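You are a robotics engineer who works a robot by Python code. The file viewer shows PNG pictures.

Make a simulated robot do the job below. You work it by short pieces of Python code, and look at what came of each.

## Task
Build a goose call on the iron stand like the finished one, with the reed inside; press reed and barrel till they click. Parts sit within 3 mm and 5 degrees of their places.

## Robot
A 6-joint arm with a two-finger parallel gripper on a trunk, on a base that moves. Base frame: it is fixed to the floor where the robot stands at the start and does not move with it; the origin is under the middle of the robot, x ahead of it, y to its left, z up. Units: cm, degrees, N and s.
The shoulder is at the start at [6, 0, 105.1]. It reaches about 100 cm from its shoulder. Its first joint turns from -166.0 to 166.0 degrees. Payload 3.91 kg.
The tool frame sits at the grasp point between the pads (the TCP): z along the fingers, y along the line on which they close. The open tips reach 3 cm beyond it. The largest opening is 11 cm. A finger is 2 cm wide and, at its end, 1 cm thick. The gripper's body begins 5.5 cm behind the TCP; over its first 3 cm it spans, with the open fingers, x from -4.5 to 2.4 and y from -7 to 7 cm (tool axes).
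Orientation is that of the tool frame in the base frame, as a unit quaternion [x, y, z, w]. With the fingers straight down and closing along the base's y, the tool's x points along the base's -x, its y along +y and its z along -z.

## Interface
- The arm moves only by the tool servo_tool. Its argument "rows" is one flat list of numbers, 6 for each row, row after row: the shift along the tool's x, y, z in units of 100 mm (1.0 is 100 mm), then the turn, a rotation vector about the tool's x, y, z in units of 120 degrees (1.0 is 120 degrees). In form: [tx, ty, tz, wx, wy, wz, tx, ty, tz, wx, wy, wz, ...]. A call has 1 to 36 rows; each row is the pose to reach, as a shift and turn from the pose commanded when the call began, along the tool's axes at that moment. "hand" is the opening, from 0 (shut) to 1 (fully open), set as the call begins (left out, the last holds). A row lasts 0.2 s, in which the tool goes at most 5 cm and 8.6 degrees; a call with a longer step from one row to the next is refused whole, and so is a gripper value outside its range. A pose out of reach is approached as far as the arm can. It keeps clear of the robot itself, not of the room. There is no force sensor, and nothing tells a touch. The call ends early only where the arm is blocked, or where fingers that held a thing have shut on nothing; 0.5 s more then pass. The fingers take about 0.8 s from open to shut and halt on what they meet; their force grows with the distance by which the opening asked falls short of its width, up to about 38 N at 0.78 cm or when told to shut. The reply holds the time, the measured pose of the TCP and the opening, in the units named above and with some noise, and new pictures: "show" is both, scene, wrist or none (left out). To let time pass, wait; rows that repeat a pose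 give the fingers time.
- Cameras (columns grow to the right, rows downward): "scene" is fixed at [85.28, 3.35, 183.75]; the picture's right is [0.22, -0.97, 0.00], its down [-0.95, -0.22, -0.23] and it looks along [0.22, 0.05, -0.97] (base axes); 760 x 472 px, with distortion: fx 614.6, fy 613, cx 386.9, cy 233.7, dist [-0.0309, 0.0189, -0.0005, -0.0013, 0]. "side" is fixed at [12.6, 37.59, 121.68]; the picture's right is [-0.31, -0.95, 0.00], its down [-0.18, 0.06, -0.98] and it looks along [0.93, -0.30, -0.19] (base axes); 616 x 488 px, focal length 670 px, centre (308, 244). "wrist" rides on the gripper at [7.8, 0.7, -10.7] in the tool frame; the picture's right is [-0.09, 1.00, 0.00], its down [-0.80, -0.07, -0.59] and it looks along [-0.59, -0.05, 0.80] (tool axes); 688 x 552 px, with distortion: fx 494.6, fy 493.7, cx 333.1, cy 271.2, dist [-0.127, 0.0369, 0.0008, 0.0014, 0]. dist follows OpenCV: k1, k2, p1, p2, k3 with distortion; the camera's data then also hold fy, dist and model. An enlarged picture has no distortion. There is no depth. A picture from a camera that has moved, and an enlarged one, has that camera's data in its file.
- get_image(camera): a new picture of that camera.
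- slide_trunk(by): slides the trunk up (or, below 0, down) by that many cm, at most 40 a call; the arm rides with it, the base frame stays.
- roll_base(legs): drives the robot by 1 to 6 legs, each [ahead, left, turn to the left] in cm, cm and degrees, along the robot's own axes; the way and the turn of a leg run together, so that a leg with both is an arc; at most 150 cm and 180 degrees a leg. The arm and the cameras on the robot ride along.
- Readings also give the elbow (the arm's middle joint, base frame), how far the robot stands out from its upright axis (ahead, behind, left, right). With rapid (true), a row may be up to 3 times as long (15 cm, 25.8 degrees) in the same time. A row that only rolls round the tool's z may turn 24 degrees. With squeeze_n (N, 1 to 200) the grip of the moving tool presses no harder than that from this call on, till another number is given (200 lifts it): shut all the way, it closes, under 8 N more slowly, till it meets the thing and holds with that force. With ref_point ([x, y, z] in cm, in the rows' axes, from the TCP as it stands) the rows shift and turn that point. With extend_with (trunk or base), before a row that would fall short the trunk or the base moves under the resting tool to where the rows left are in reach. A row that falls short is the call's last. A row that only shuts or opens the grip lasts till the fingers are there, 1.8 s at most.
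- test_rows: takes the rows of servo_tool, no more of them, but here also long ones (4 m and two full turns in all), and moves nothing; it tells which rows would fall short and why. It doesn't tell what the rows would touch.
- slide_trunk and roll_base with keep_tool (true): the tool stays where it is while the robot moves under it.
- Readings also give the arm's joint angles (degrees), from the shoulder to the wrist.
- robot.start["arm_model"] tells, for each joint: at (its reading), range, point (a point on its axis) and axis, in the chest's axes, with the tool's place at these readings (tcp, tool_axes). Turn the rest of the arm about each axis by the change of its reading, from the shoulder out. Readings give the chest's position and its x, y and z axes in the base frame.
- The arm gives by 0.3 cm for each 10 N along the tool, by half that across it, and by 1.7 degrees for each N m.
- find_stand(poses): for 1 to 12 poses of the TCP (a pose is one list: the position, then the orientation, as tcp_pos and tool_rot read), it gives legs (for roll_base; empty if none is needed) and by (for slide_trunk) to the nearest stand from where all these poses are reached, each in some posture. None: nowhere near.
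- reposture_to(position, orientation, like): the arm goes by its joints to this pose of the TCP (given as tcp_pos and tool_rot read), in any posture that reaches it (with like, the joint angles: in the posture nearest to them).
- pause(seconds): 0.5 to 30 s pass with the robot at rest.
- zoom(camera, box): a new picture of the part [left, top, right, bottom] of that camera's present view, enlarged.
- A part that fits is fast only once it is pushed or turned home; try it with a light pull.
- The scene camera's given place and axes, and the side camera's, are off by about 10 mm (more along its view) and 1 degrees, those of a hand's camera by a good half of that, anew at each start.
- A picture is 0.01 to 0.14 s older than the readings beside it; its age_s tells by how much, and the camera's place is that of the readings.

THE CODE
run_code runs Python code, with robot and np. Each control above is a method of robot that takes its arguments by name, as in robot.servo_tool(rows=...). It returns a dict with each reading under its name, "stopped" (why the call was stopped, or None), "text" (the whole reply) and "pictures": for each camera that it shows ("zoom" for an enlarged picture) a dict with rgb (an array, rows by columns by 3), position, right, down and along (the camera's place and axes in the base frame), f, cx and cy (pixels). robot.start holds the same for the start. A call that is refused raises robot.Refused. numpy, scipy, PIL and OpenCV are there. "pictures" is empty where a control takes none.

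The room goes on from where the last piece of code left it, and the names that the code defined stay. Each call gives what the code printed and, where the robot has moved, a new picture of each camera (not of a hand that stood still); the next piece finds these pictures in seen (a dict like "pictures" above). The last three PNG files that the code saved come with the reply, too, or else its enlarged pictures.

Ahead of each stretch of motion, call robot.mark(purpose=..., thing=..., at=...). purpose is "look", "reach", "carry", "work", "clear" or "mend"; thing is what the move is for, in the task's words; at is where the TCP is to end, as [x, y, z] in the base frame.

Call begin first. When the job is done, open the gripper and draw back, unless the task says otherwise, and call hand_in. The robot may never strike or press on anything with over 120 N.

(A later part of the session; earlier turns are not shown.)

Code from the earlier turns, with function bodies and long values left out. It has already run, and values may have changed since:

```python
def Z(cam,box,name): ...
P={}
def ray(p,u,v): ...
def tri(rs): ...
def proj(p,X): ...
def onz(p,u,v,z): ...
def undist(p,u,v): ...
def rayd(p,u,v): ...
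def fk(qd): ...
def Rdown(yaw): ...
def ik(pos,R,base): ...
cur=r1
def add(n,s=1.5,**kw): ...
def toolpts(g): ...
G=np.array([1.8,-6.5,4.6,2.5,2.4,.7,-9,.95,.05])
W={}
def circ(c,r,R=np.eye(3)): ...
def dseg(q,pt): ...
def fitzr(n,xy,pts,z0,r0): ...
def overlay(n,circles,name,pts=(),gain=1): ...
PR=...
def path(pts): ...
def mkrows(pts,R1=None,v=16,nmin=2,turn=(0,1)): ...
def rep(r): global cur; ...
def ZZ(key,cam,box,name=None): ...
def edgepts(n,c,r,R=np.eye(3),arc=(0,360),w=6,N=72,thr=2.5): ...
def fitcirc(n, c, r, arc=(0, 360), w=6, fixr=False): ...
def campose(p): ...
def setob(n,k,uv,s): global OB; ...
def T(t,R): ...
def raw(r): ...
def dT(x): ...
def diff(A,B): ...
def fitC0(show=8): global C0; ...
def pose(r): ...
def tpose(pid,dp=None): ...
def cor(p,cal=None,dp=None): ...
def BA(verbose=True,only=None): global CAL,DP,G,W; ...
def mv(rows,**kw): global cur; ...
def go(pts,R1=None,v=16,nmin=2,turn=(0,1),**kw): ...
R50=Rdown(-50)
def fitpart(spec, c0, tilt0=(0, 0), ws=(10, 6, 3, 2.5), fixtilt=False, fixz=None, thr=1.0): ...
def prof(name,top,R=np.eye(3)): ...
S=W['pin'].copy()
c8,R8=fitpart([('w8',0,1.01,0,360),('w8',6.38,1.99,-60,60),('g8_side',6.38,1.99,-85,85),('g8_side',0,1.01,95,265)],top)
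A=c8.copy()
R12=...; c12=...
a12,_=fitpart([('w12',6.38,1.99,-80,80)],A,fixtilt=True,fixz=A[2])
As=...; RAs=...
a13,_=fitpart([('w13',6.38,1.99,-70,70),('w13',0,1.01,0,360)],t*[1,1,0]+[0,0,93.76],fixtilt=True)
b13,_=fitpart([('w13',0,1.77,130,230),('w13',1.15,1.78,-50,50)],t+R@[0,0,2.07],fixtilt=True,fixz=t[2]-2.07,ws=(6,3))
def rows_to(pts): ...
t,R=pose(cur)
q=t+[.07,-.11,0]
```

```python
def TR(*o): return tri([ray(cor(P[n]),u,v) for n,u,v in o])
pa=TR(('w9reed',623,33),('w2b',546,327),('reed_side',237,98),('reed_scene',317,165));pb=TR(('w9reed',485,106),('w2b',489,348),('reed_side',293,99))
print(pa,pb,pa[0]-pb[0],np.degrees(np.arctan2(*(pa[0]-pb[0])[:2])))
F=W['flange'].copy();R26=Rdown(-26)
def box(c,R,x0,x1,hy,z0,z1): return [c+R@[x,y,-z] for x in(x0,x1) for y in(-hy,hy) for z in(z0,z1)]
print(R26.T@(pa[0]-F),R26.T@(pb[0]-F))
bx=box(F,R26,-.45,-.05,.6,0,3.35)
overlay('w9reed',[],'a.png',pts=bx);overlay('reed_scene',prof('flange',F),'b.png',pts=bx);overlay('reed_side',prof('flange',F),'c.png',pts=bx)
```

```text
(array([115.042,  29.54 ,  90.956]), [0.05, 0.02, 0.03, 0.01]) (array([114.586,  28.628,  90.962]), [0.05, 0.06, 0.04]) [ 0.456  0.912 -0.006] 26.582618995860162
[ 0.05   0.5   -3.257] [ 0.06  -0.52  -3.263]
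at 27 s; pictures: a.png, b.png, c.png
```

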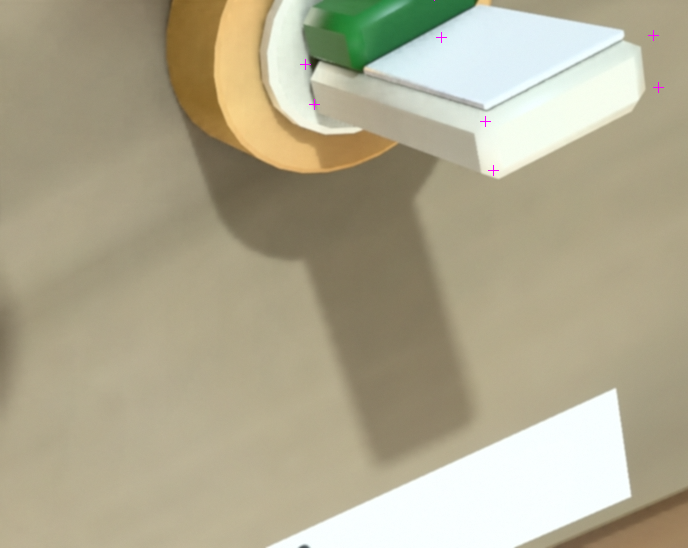

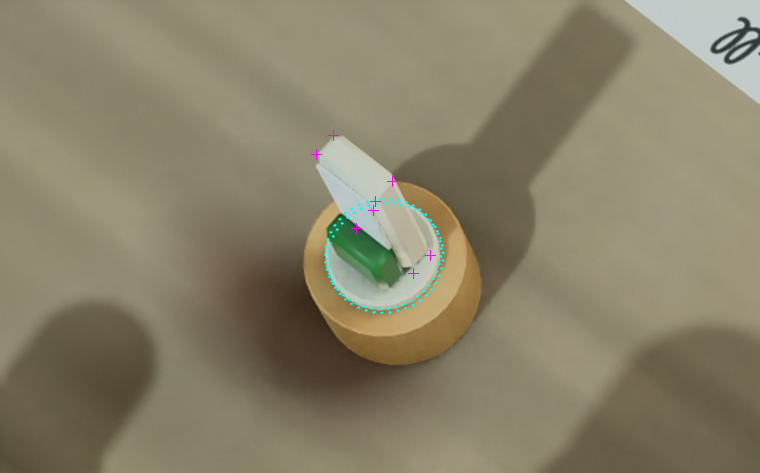

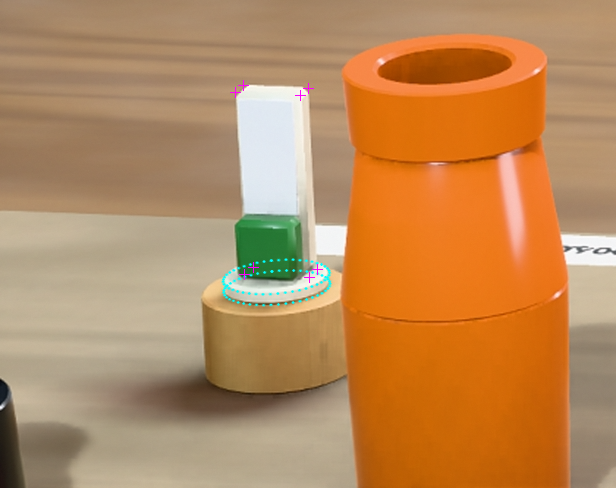

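```python
t,R=pose(cur);R26=Rdown(-26.4)
robot.mark(purpose='clear',thing='brass band on the insert',at=[float(t[0]),float(t[1]),98])
mv([0.]*6,hand=4.9/11)
ZZ('g15_side','side',[307,295,411,377]);ZZ('w15','wrist',[210,80,430,310])
robot.mark(purpose='reach',thing='reed',at=[float(F[0]),float(F[1]),90.8])
go([[t[0],t[1],96],[t[0],t[1],101],[F[0],F[1],102],[F[0],F[1],95.0]],R26,v=20,turn=(.25,.9))
ZZ('w16','wrist',[240,90,400,240]);ZZ('g16_side','side',[110,285,214,367]);ZZ('asm_side','side',[307,300,411,382],'c.png');ZZ('asm_scene','scene',[362,245,482,320])
t,R=pose(cur)
f16,_=fitpart([('w16',0,.905,-100,100),('w16',.3,1.3,-120,120),('w16',1.75,1.3,-70,70)],F,fixtilt=True,fixz=F[2],ws=(8,5,3))
print(f16-F)
bx=lambda c:box(c,R26,-.45,0,.57,0,3.35)
overlay('w16',prof('flange',f16),'a.png',pts=bx(f16));overlay('g16_side',prof('flange',F),'b.png',pts=[t+R@[q*G[7],s*(cur['opening']/2+G[8]),3] for s in(1,-1) for q in(1,-1)])
```

```text
t 28.3 cmd [100.826   1.921  93.55 ] meas-cmd [-0.1  -0.1  -0.09  0.03 -0.07  0.2 ] open 4.87 stopped None
t 31.6 cmd [114.868  29.069  95.   ] meas-cmd [-0.1   0.07 -0.05  0.17  0.03 -0.34] open 4.87 stopped None
fit [115.003  29.012  87.699  -0.002  -0.002] n [27, 40, 23] med 0.41
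[ 0.135 -0.057 -0.   ]
at 32 s; pictures: scene, wrist, side, c.png, a.png, b.png
```

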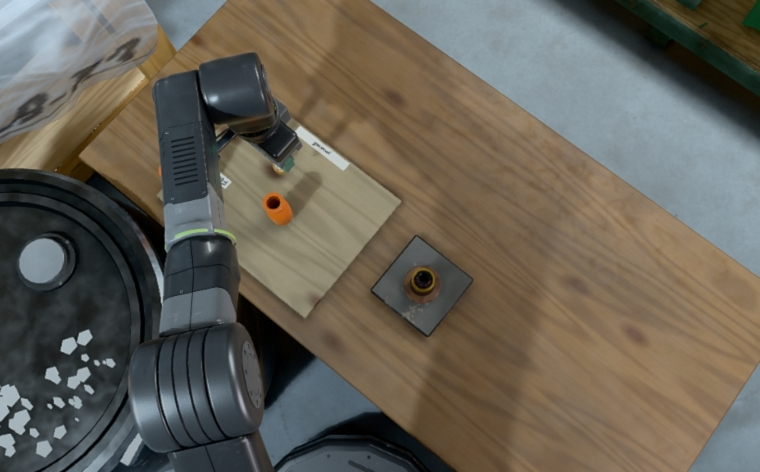

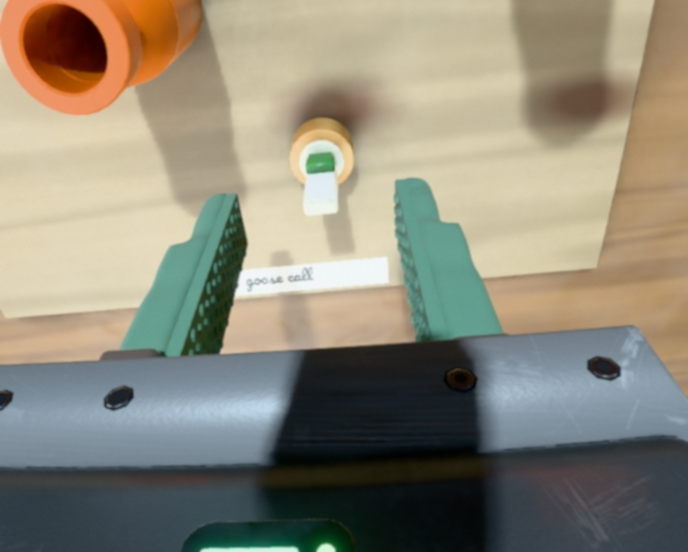

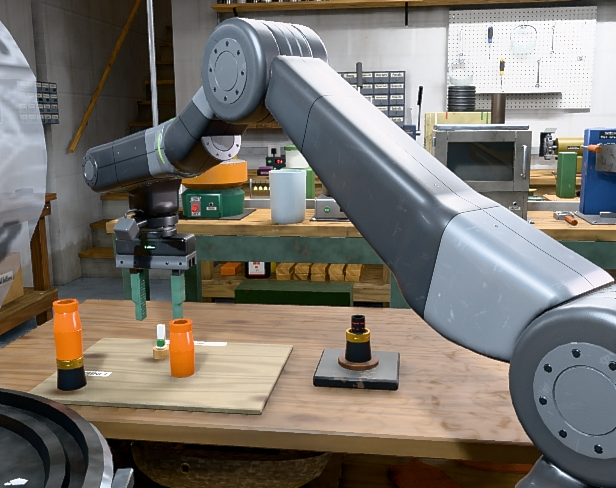

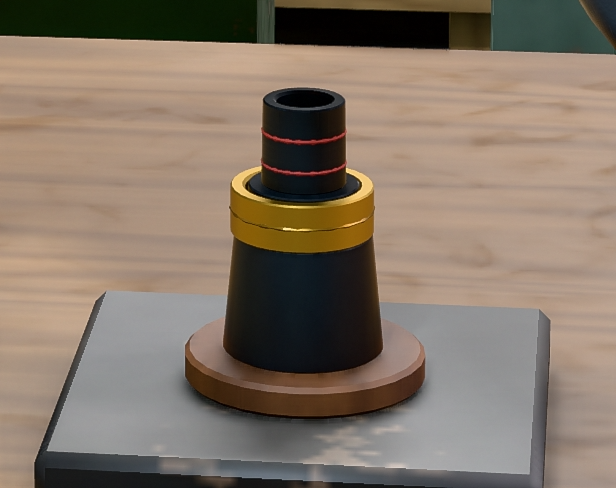

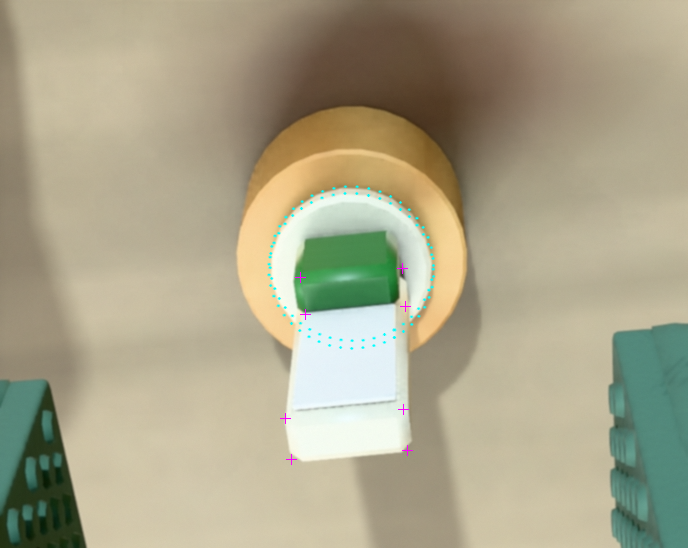

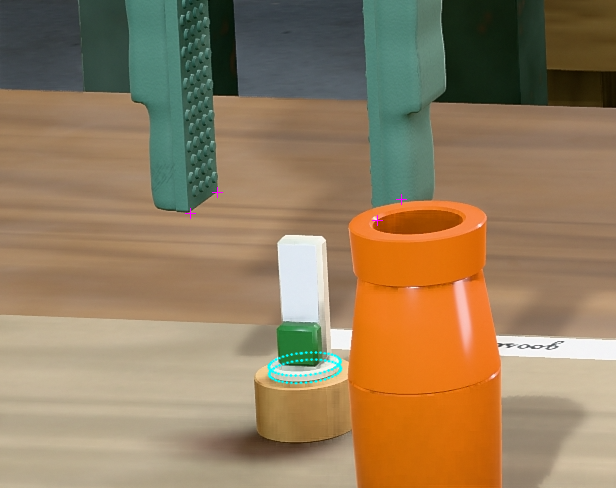

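```python
ZZ('w16bar','wrist',[0,0,220,176])
go([[f16[0],f16[1],90.9]],v=10,hand=2.6/11)
ZZ('w17','wrist',[240,130,400,320],'a.png');ZZ('g17_side','side',[110,295,214,377],'b.png')
t,R=pose(cur)
f17,_=fitpart([('w17',0,.905,-100,100),('w17',.3,1.3,-70,70),('w17',1.75,1.3,-60,60)],f16,fixtilt=True,fixz=F[2],ws=(10,5,3))
d=R.T@(f17-t);print(d)
if abs(d[1])<.1:
    mv([0.]*6,hand=0)
    ZZ('w18','wrist',[240,130,400,320],'a.png');ZZ('g18_side','side',[110,295,214,377],'b.png')
```

```text
t 32.8 cmd [115.003  29.012  90.9  ] meas-cmd [-0.1  -0.03 -0.03  0.02  0.18  0.11] open 2.56 stopped None
fit [114.956  29.125  87.699  -0.002  -0.002] n [29, 22, 20] med 0.47
[0.092 0.08  3.201]
t 33.5 cmd [115.003  29.012  90.9  ] meas-cmd [-0.08 -0.   -0.06  0.08  0.14  0.13] open 1.13 stopped None
at 34 s; pictures: scene, wrist, side, a.png, b.png
```

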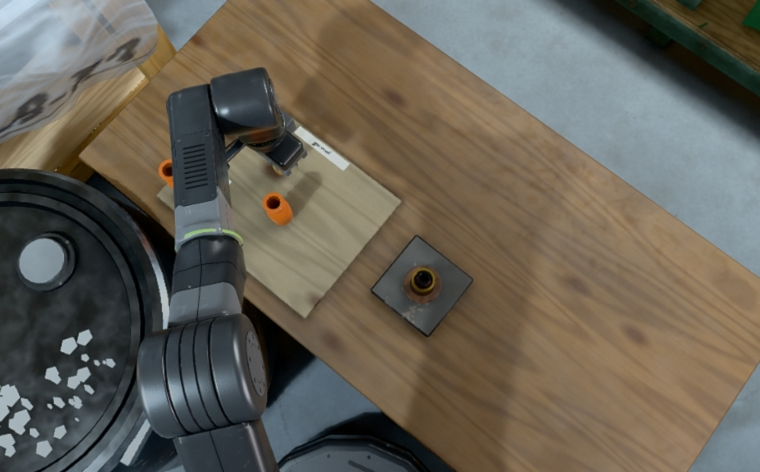

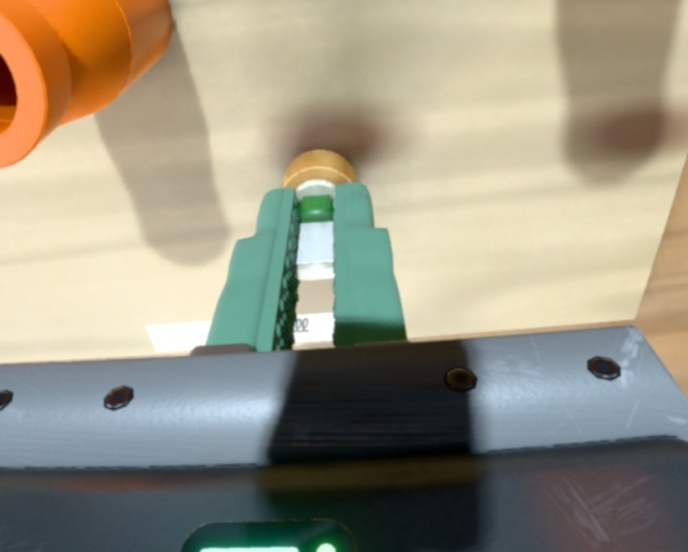

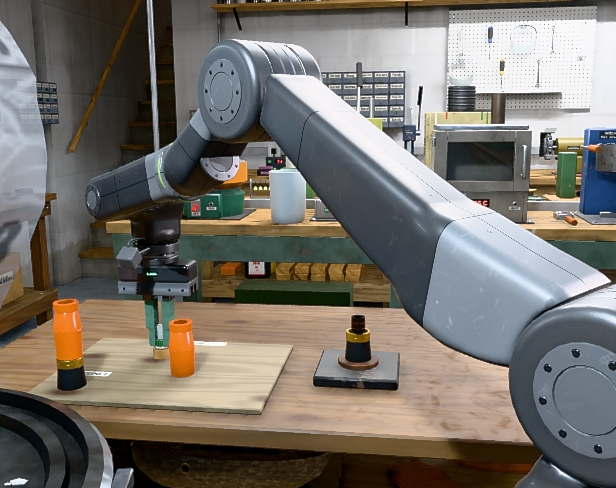

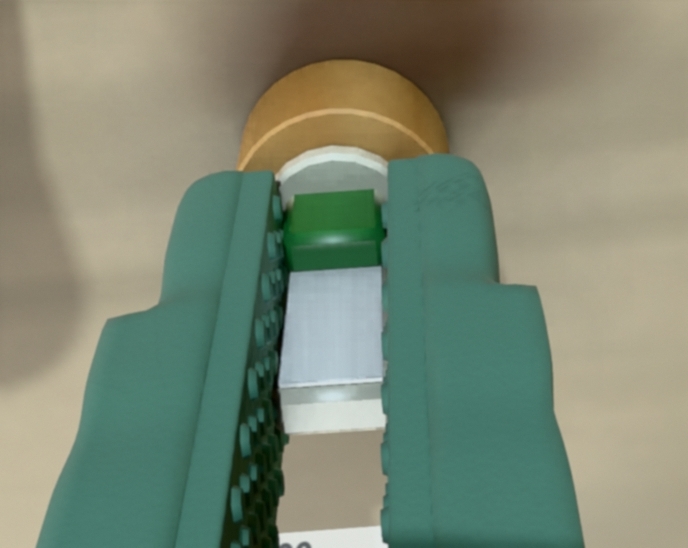

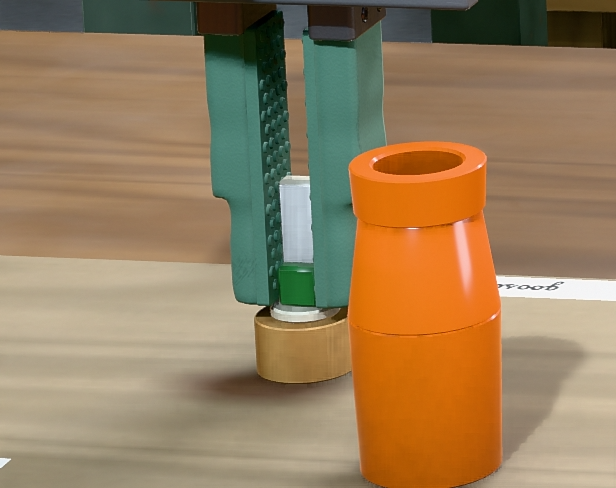

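```python
t,R=pose(cur);A=np.array([100.78,1.92,93.78]);q=A-R26[:,0]*.09
robot.mark(purpose='carry',thing='reed into the insert',at=[float(q[0]),float(q[1]),97.2])
go([[t[0],t[1],92],[t[0],t[1],94],[t[0],t[1],102],[q[0],q[1],103],[q[0],q[1],99.2]],R26,v=17)
ZZ('w19','wrist',[245,90,395,290],'a.png');ZZ('g19_side','side',[307,275,411,357],'b.png');ZZ('hold_scene','scene',[245,140,325,190],'c.png');
```

```text
t 37.4 cmd [100.861   1.88   99.2  ] meas-cmd [-0.07  0.07  0.05  0.07  0.16  0.14] open 1.13 stopped None
at 37 s; pictures: scene, wrist, side, a.png, b.png, c.png
```

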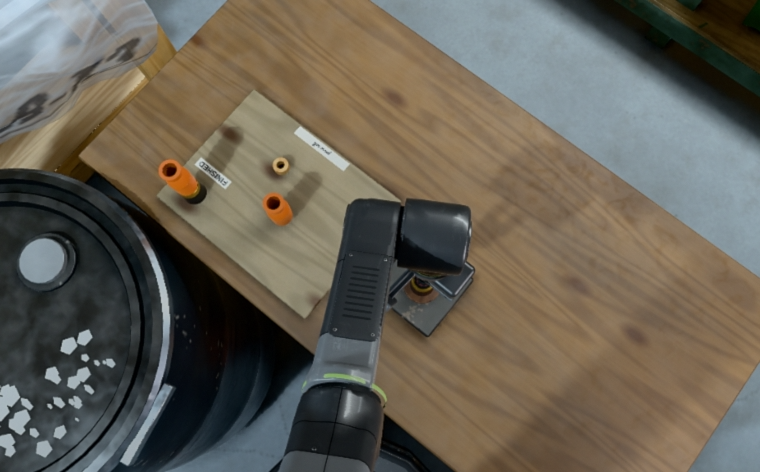

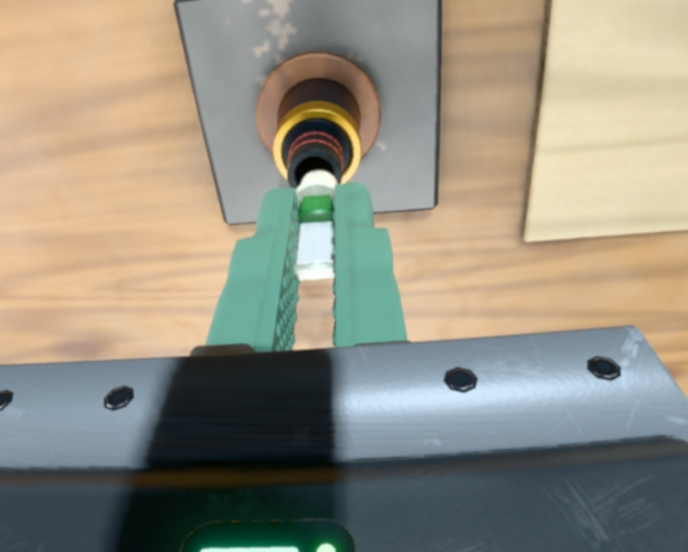

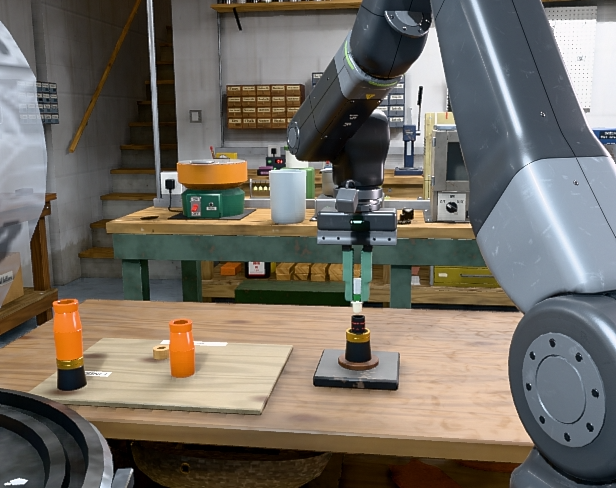

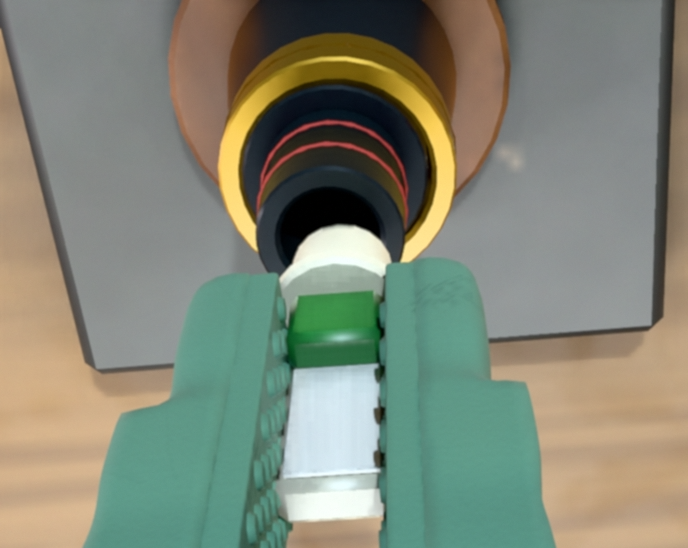

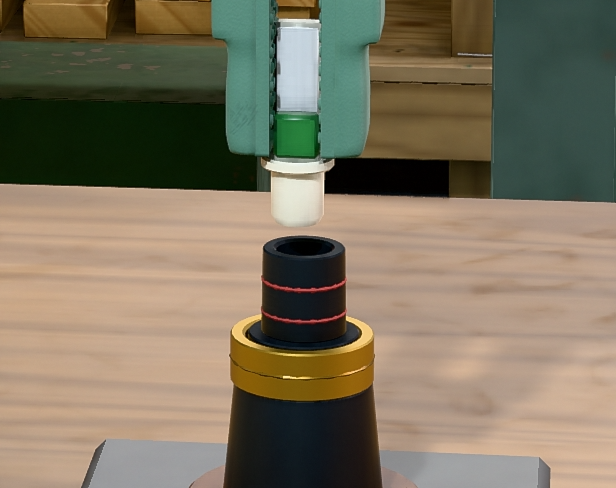

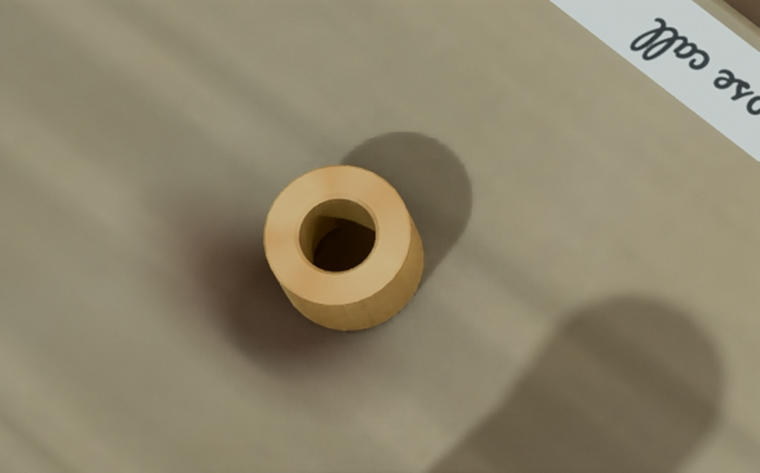

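```python
t,R=pose(cur)
a19,_=fitpart([('w19',0,1.01,-100,100),('w19',2.25,1.77,60,130),('w19',2.25,1.77,-130,-60),('w19',3.4,1.77,-50,50)],A-R[:,1]*.15,fixtilt=True,fixz=93.78,ws=(8,5,3))
a19b,_=fitpart([('w19',0,1.0,-120,120)],a19,fixtilt=True,fixz=93.78,ws=(5,3))
f19,_=fitpart([('w19',0,.905,-50,50)],t+R@[.09,0,3.2],fixtilt=True,fixz=t[2]-3.2,ws=(5,3))
print(R.T@(a19-t),R.T@(a19b-t),R.T@(f19-t))
PR['reed']=[(0,.905),(.2,.905),(1.4,.64),(1.58,.5)]
fl=t+R@[.09,0.01,3.2]
overlay('w19',prof('ins',a19b)[:2]+prof('reed',fl),'a.png',gain=1.5,pts=bx(fl))
As2,RAs2=fitpart([('asm_scene',0,1.01,0,360),('asm_scene',6.38,1.99,0,360),('asm_side',6.38,1.99,-85,85),('asm_side',0,1.01,95,265)],As,ws=(5,3,2.5))
overlay('g19_side',prof('ins',As2)[:2]+prof('reed',fl+As2-a19b),'b.png',gain=1.3,pts=bx(fl+As2-a19b))
```

```text
fit [100.585   1.826  93.78   -0.     -0.002] n [29, 6, 11, 8] med 0.51
fit [100.571   1.832  93.78   -0.      0.   ] n [34] med 0.01
fit [100.791   1.913  96.      0.      0.   ] n [11] med 0.24
[ 0.223 -0.171  5.42 ] [ 0.238 -0.172  5.42 ] [ 0.077 -0.001  3.2  ]
fit [100.605   1.886  93.77   -0.458  -0.562] n [35, 43, 28, 28] med 0.36
at 37 s; pictures: a.png, b.png
```

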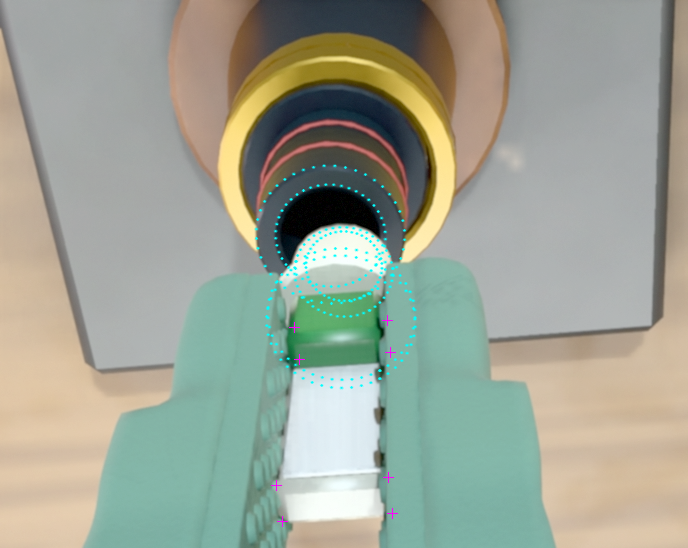

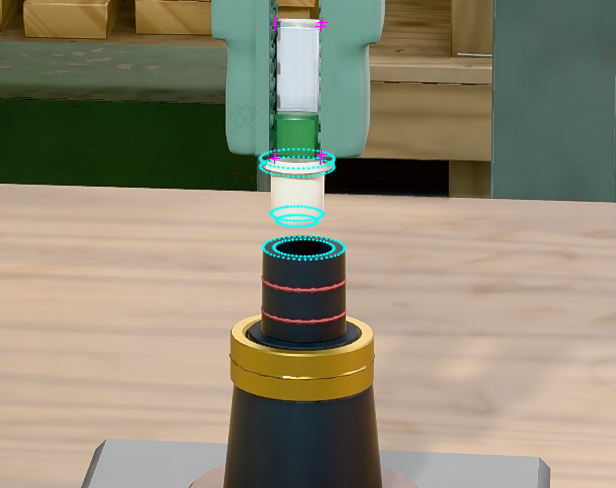

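```python
t,R=pose(cur);q=t+R@[.13,-.17,0]
mv(rows_to([q-[0,0,.2],q-[0,0,.42]]))
ZZ('w20','wrist',[245,90,395,290]);ZZ('g20_side','side',[307,275,411,357])
t,R=pose(cur);fl=t+R@[.09,0.01,3.2]
a20,_=fitpart([('w20',0,1.0,-95,95)],a19b,fixtilt=True,fixz=93.78,ws=(9,5,3))
print(R.T@(a20-fl))
overlay('w20',prof('ins',a20)[:2]+prof('reed',fl),'a.png',gain=1.5)
overlay('g20_side',prof('ins',As2)[:2]+prof('reed',fl+As2-a20),'b.png',gain=1.3)
```

```text
t 38.3 cmd [100.669   1.786  98.78 ] meas-cmd [-0.03  0.02 -0.06  0.07  0.17  0.17] open 1.13 stopped None
fit [100.625   1.874  93.78    0.      0.   ] n [27] med 0.18
[-0.012  0.05   1.8  ]
at 38 s; pictures: scene, wrist, side, a.png, b.png
```

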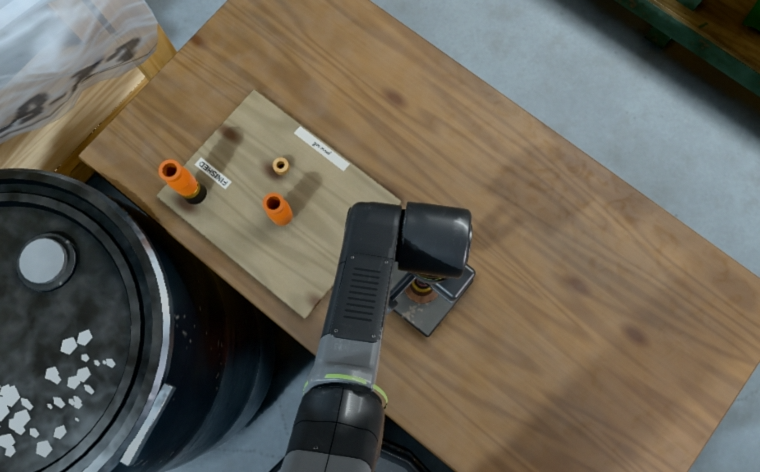

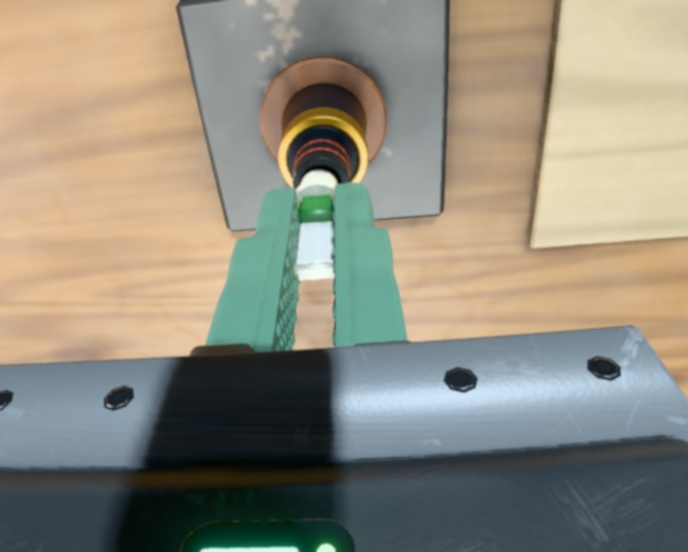

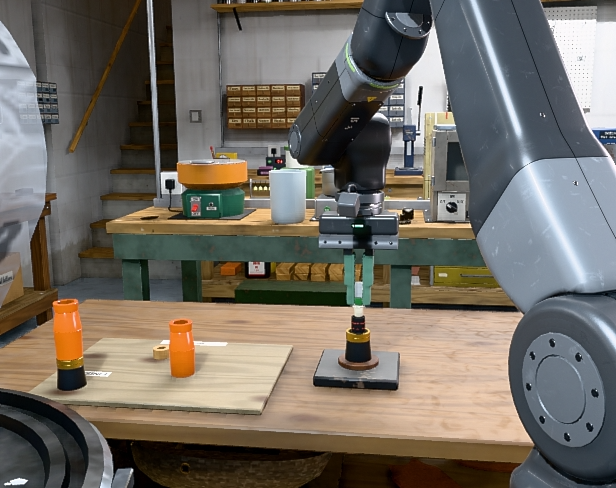

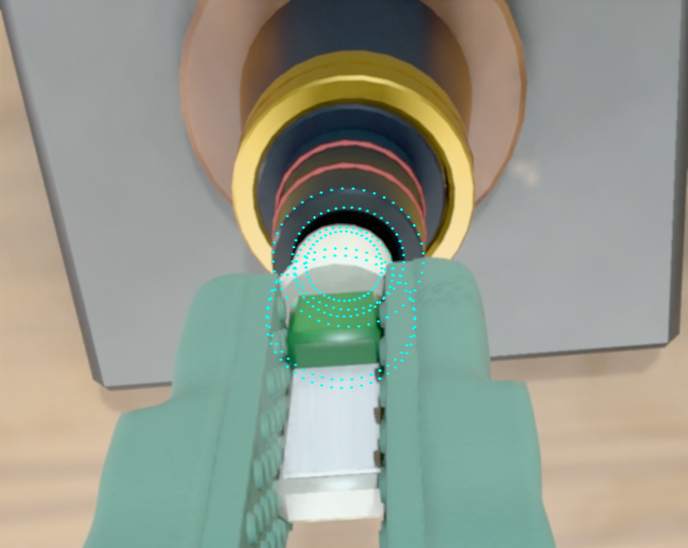

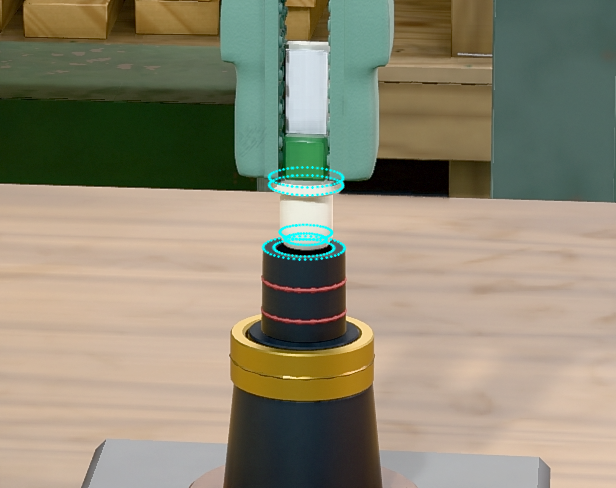

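```python
t,R=pose(cur);q=t+R@[.02,.04,0]
robot.mark(purpose='work',thing='reed: press into the insert till it clicks',at=[float(q[0]),float(q[1]),97.15])
mv(rows_to([[q[0],q[1],z] for z in(98.65,98.4,98.1,97.75,97.4,97.15)]))
ZZ('w21','wrist',[245,90,395,290],'a.png');ZZ('g21_side','side',[307,275,411,357],'b.png');
```

```text
t 39.9 cmd [100.668   1.83   97.15 ] meas-cmd [-0.19 -0.04  0.09  0.06  0.03  0.19] open 1.13 stopped None
at 40 s; pictures: scene, wrist, side, a.png, b.png
```

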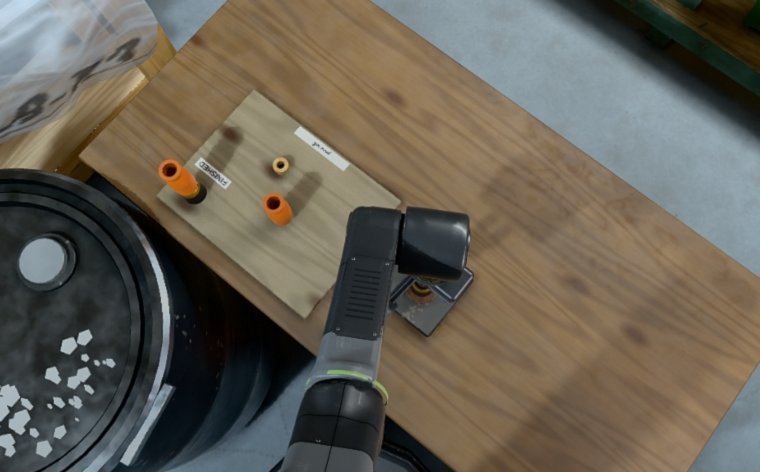

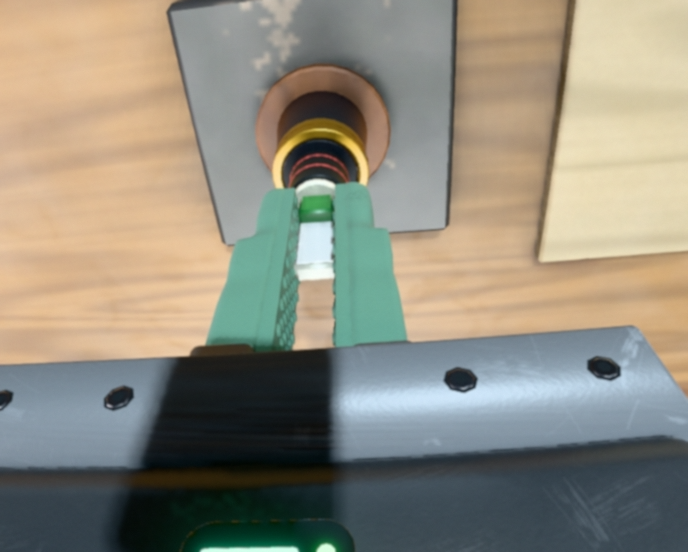

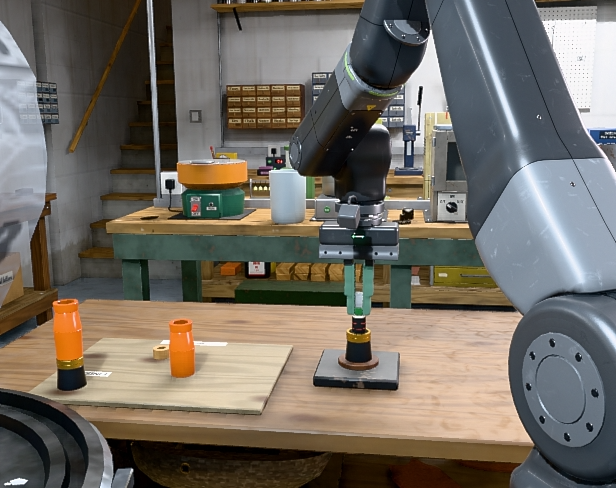

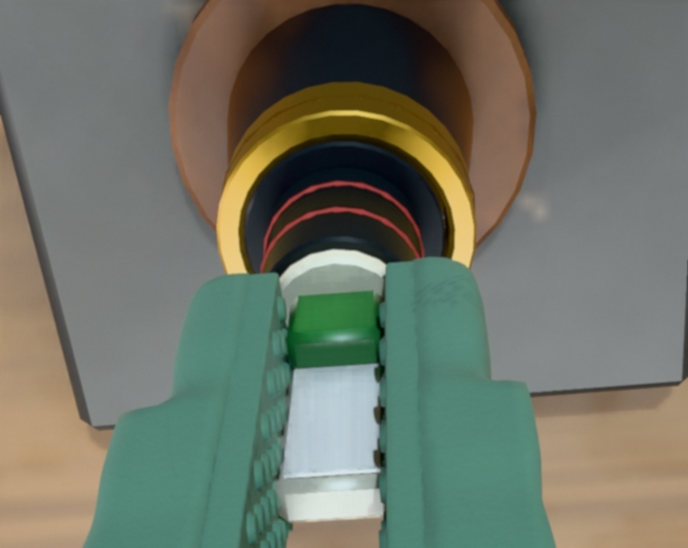

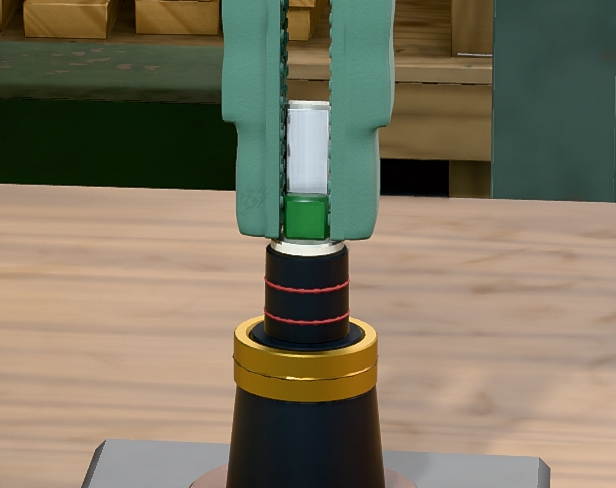

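```python
t,R=pose(cur);q=t+R@[0,.05,0]
robot.mark(purpose='work',thing='reed: press into the insert till it clicks',at=[float(q[0]),float(q[1]),97.1])
r=mv(rows_to([[q[0],q[1],z] for z in(96.9,96.65,96.4,96.15)]));r['loaded']=True
ZZ('w22','wrist',[245,90,395,290],'a.png');ZZ('g22_side','side',[307,275,411,357],'b.png');ZZ('g22_side2','side',[307,300,411,382],'c.png');
```

```text
t 40.9 cmd [100.691   1.875  96.15 ] meas-cmd [-0.17 -0.08  1.07  0.04 -0.13  0.17] open 1.13 stopped None
at 41 s; pictures: scene, wrist, side, a.png, b.png, c.png
```

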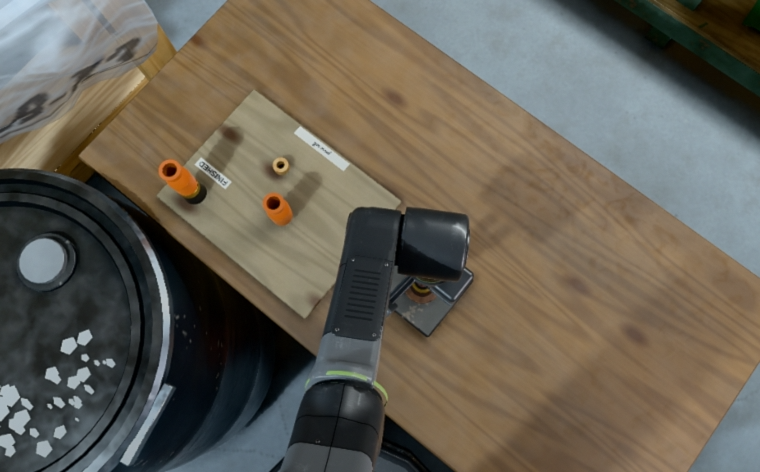

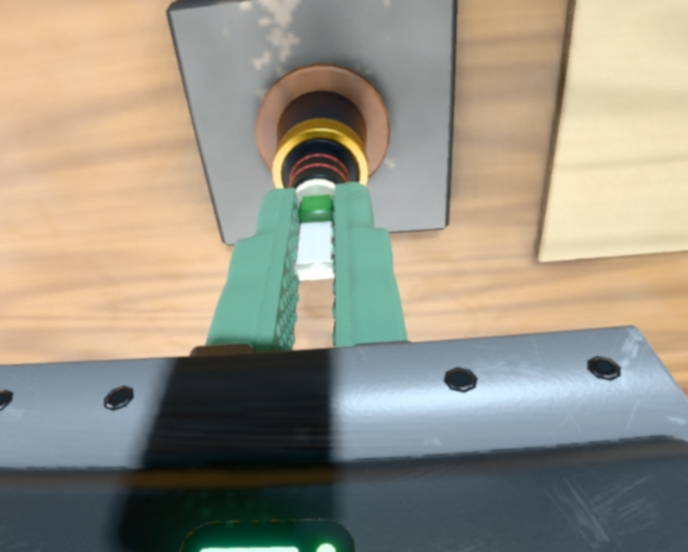

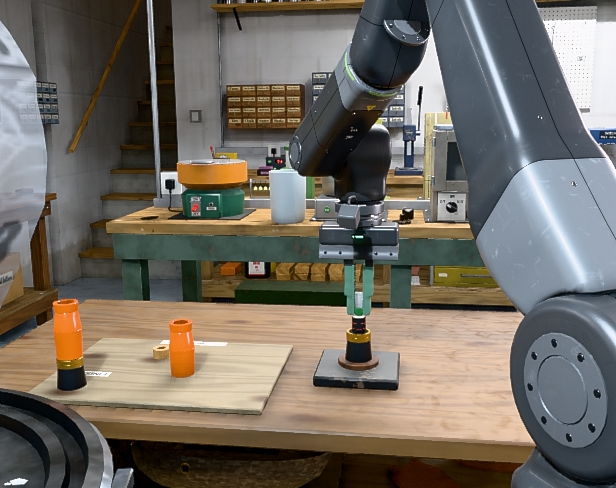

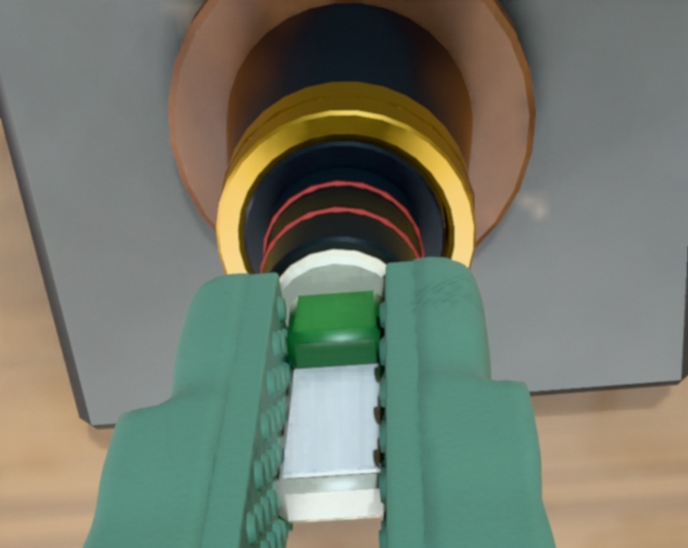

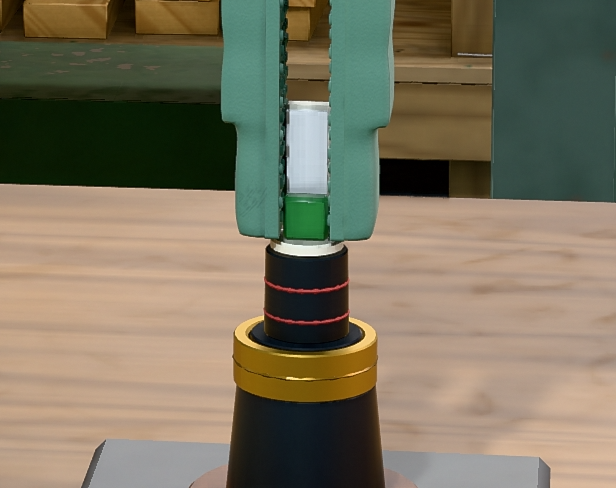

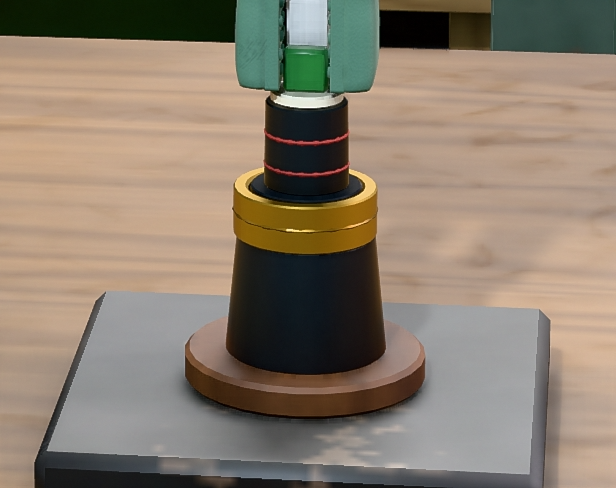

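```python
t,R=pose(cur)
robot.mark(purpose='work',thing='reed: light pull to check the click',at=[float(t[0]),float(t[1]),97.65])
mv(rows_to([[t[0],t[1],z] for z in(96.6,97.1,97.45,97.65)]))
ZZ('w23','wrist',[245,90,395,290],'a.png');ZZ('g23_side2','side',[307,300,411,382],'c.png');
```

```text
t 42.1 cmd [100.691   1.875  97.65 ] meas-cmd [-0.11  0.   -0.05  0.04  0.04  0.18] open 1.13 stopped None
at 42 s; pictures: scene, wrist, side, a.png, c.png
```

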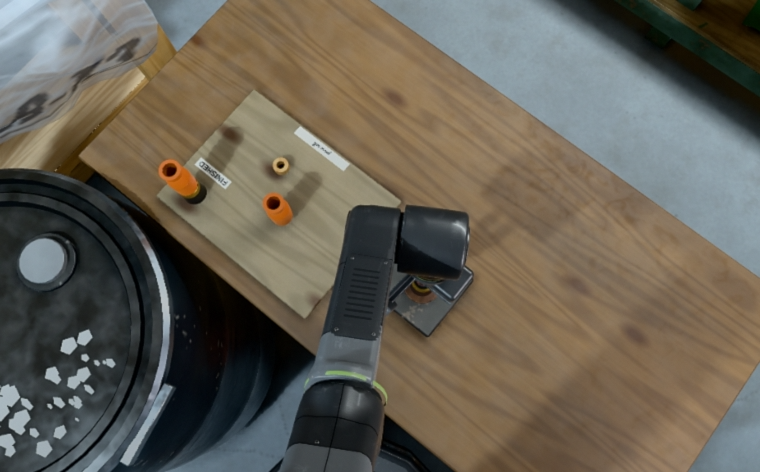

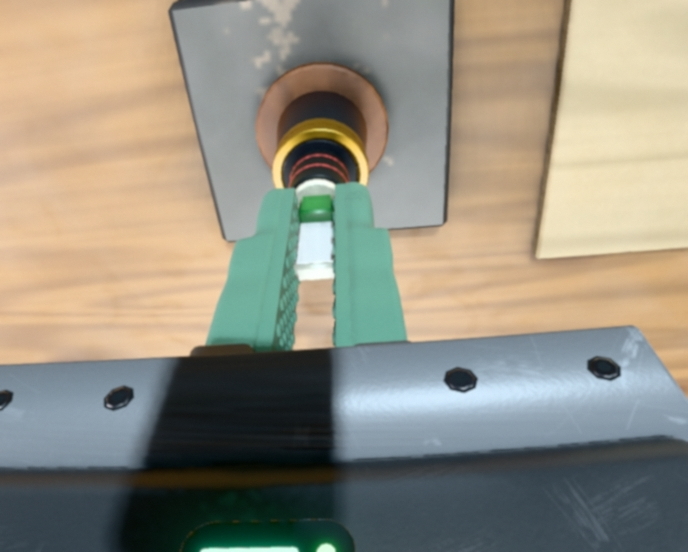

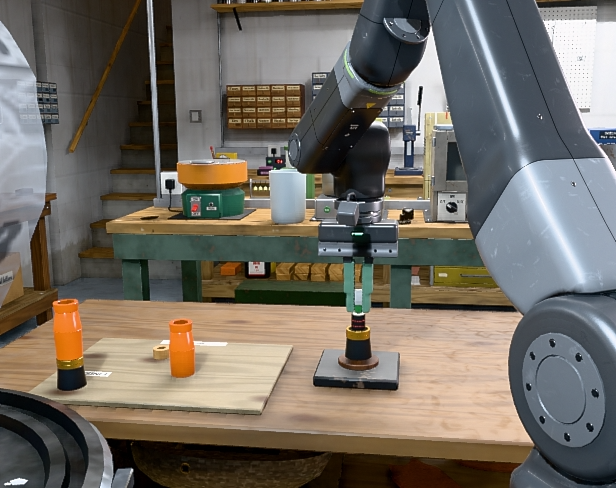

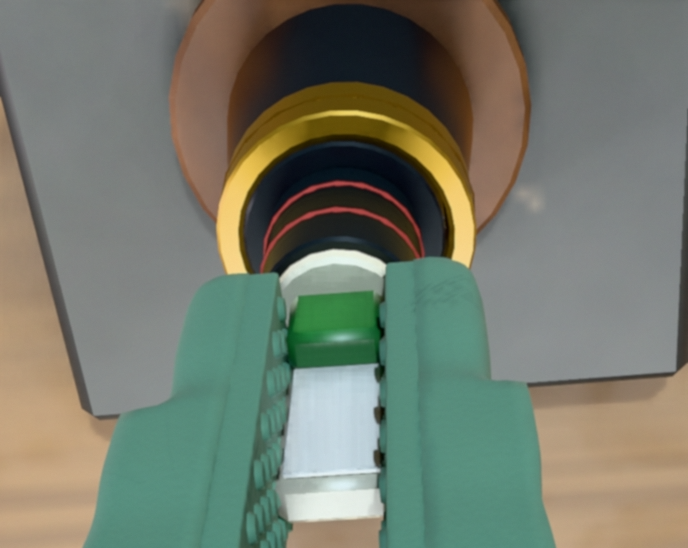

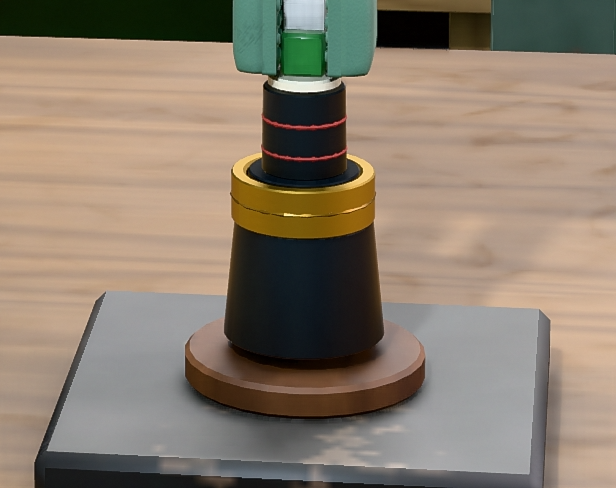

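```python
t,R=pose(cur)
robot.mark(purpose='work',thing='reed and insert: set back down on the stand',at=[float(t[0]),float(t[1]),97.1])
mv(rows_to([[t[0],t[1],z] for z in(97.35,97.1)]))
robot.mark(purpose='clear',thing='reed',at=[float(t[0]),float(t[1]),102])
mv([0.]*6,hand=5.4/11)
ZZ('w25','wrist',[225,80,425,300]);ZZ('g25_side','side',[307,285,411,375])
B=W['bar'].copy()
robot.mark(purpose='reach',thing='orange barrel',at=[float(B[0]),float(B[1]),94.45])
go([[t[0],t[1],99.5],[t[0],t[1],103.5],[B[0]+.08,B[1],103.5],[B[0]+.08,B[1],97.7]],R26,v=20)
ZZ('w26','wrist',[210,50,430,260]);ZZ('asm2_side','side',[302,286,416,376],'b.png');ZZ('asm2_scene','scene',[382,252,462,302],'c.png')
t,R=pose(cur)
b26,_=fitpart([('w26',0,1.645,100,260),('w26',0,1.07,0,360)],B,fixtilt=True,fixz=B[2],ws=(10,6,3))
print(b26-B,R.T@(b26-t))
overlay('w26',prof('bar',b26),'a.png')
```

```text
t 42.7 cmd [100.691   1.875  97.1  ] meas-cmd [-0.11 -0.04  0.13  0.15  0.14  0.14] open 1.13 stopped None
t 43.9 cmd [100.691   1.875  97.1  ] meas-cmd [-0.09 -0.06 -0.07  0.08  0.14  0.09] open 5.4 stopped None
t 46.9 cmd [106.886  26.834  97.7  ] meas-cmd [-0.06  0.04  0.03  0.01  0.18  0.1 ] open 5.4 stopped None
fit [106.802  26.866  93.696  -0.     -0.001] n [26, 60] med 0.2
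[-0.004  0.032  0.   ] [ 0.089 -0.009  4.004]
at 47 s; pictures: scene, wrist, side, b.png, c.png, a.png
```

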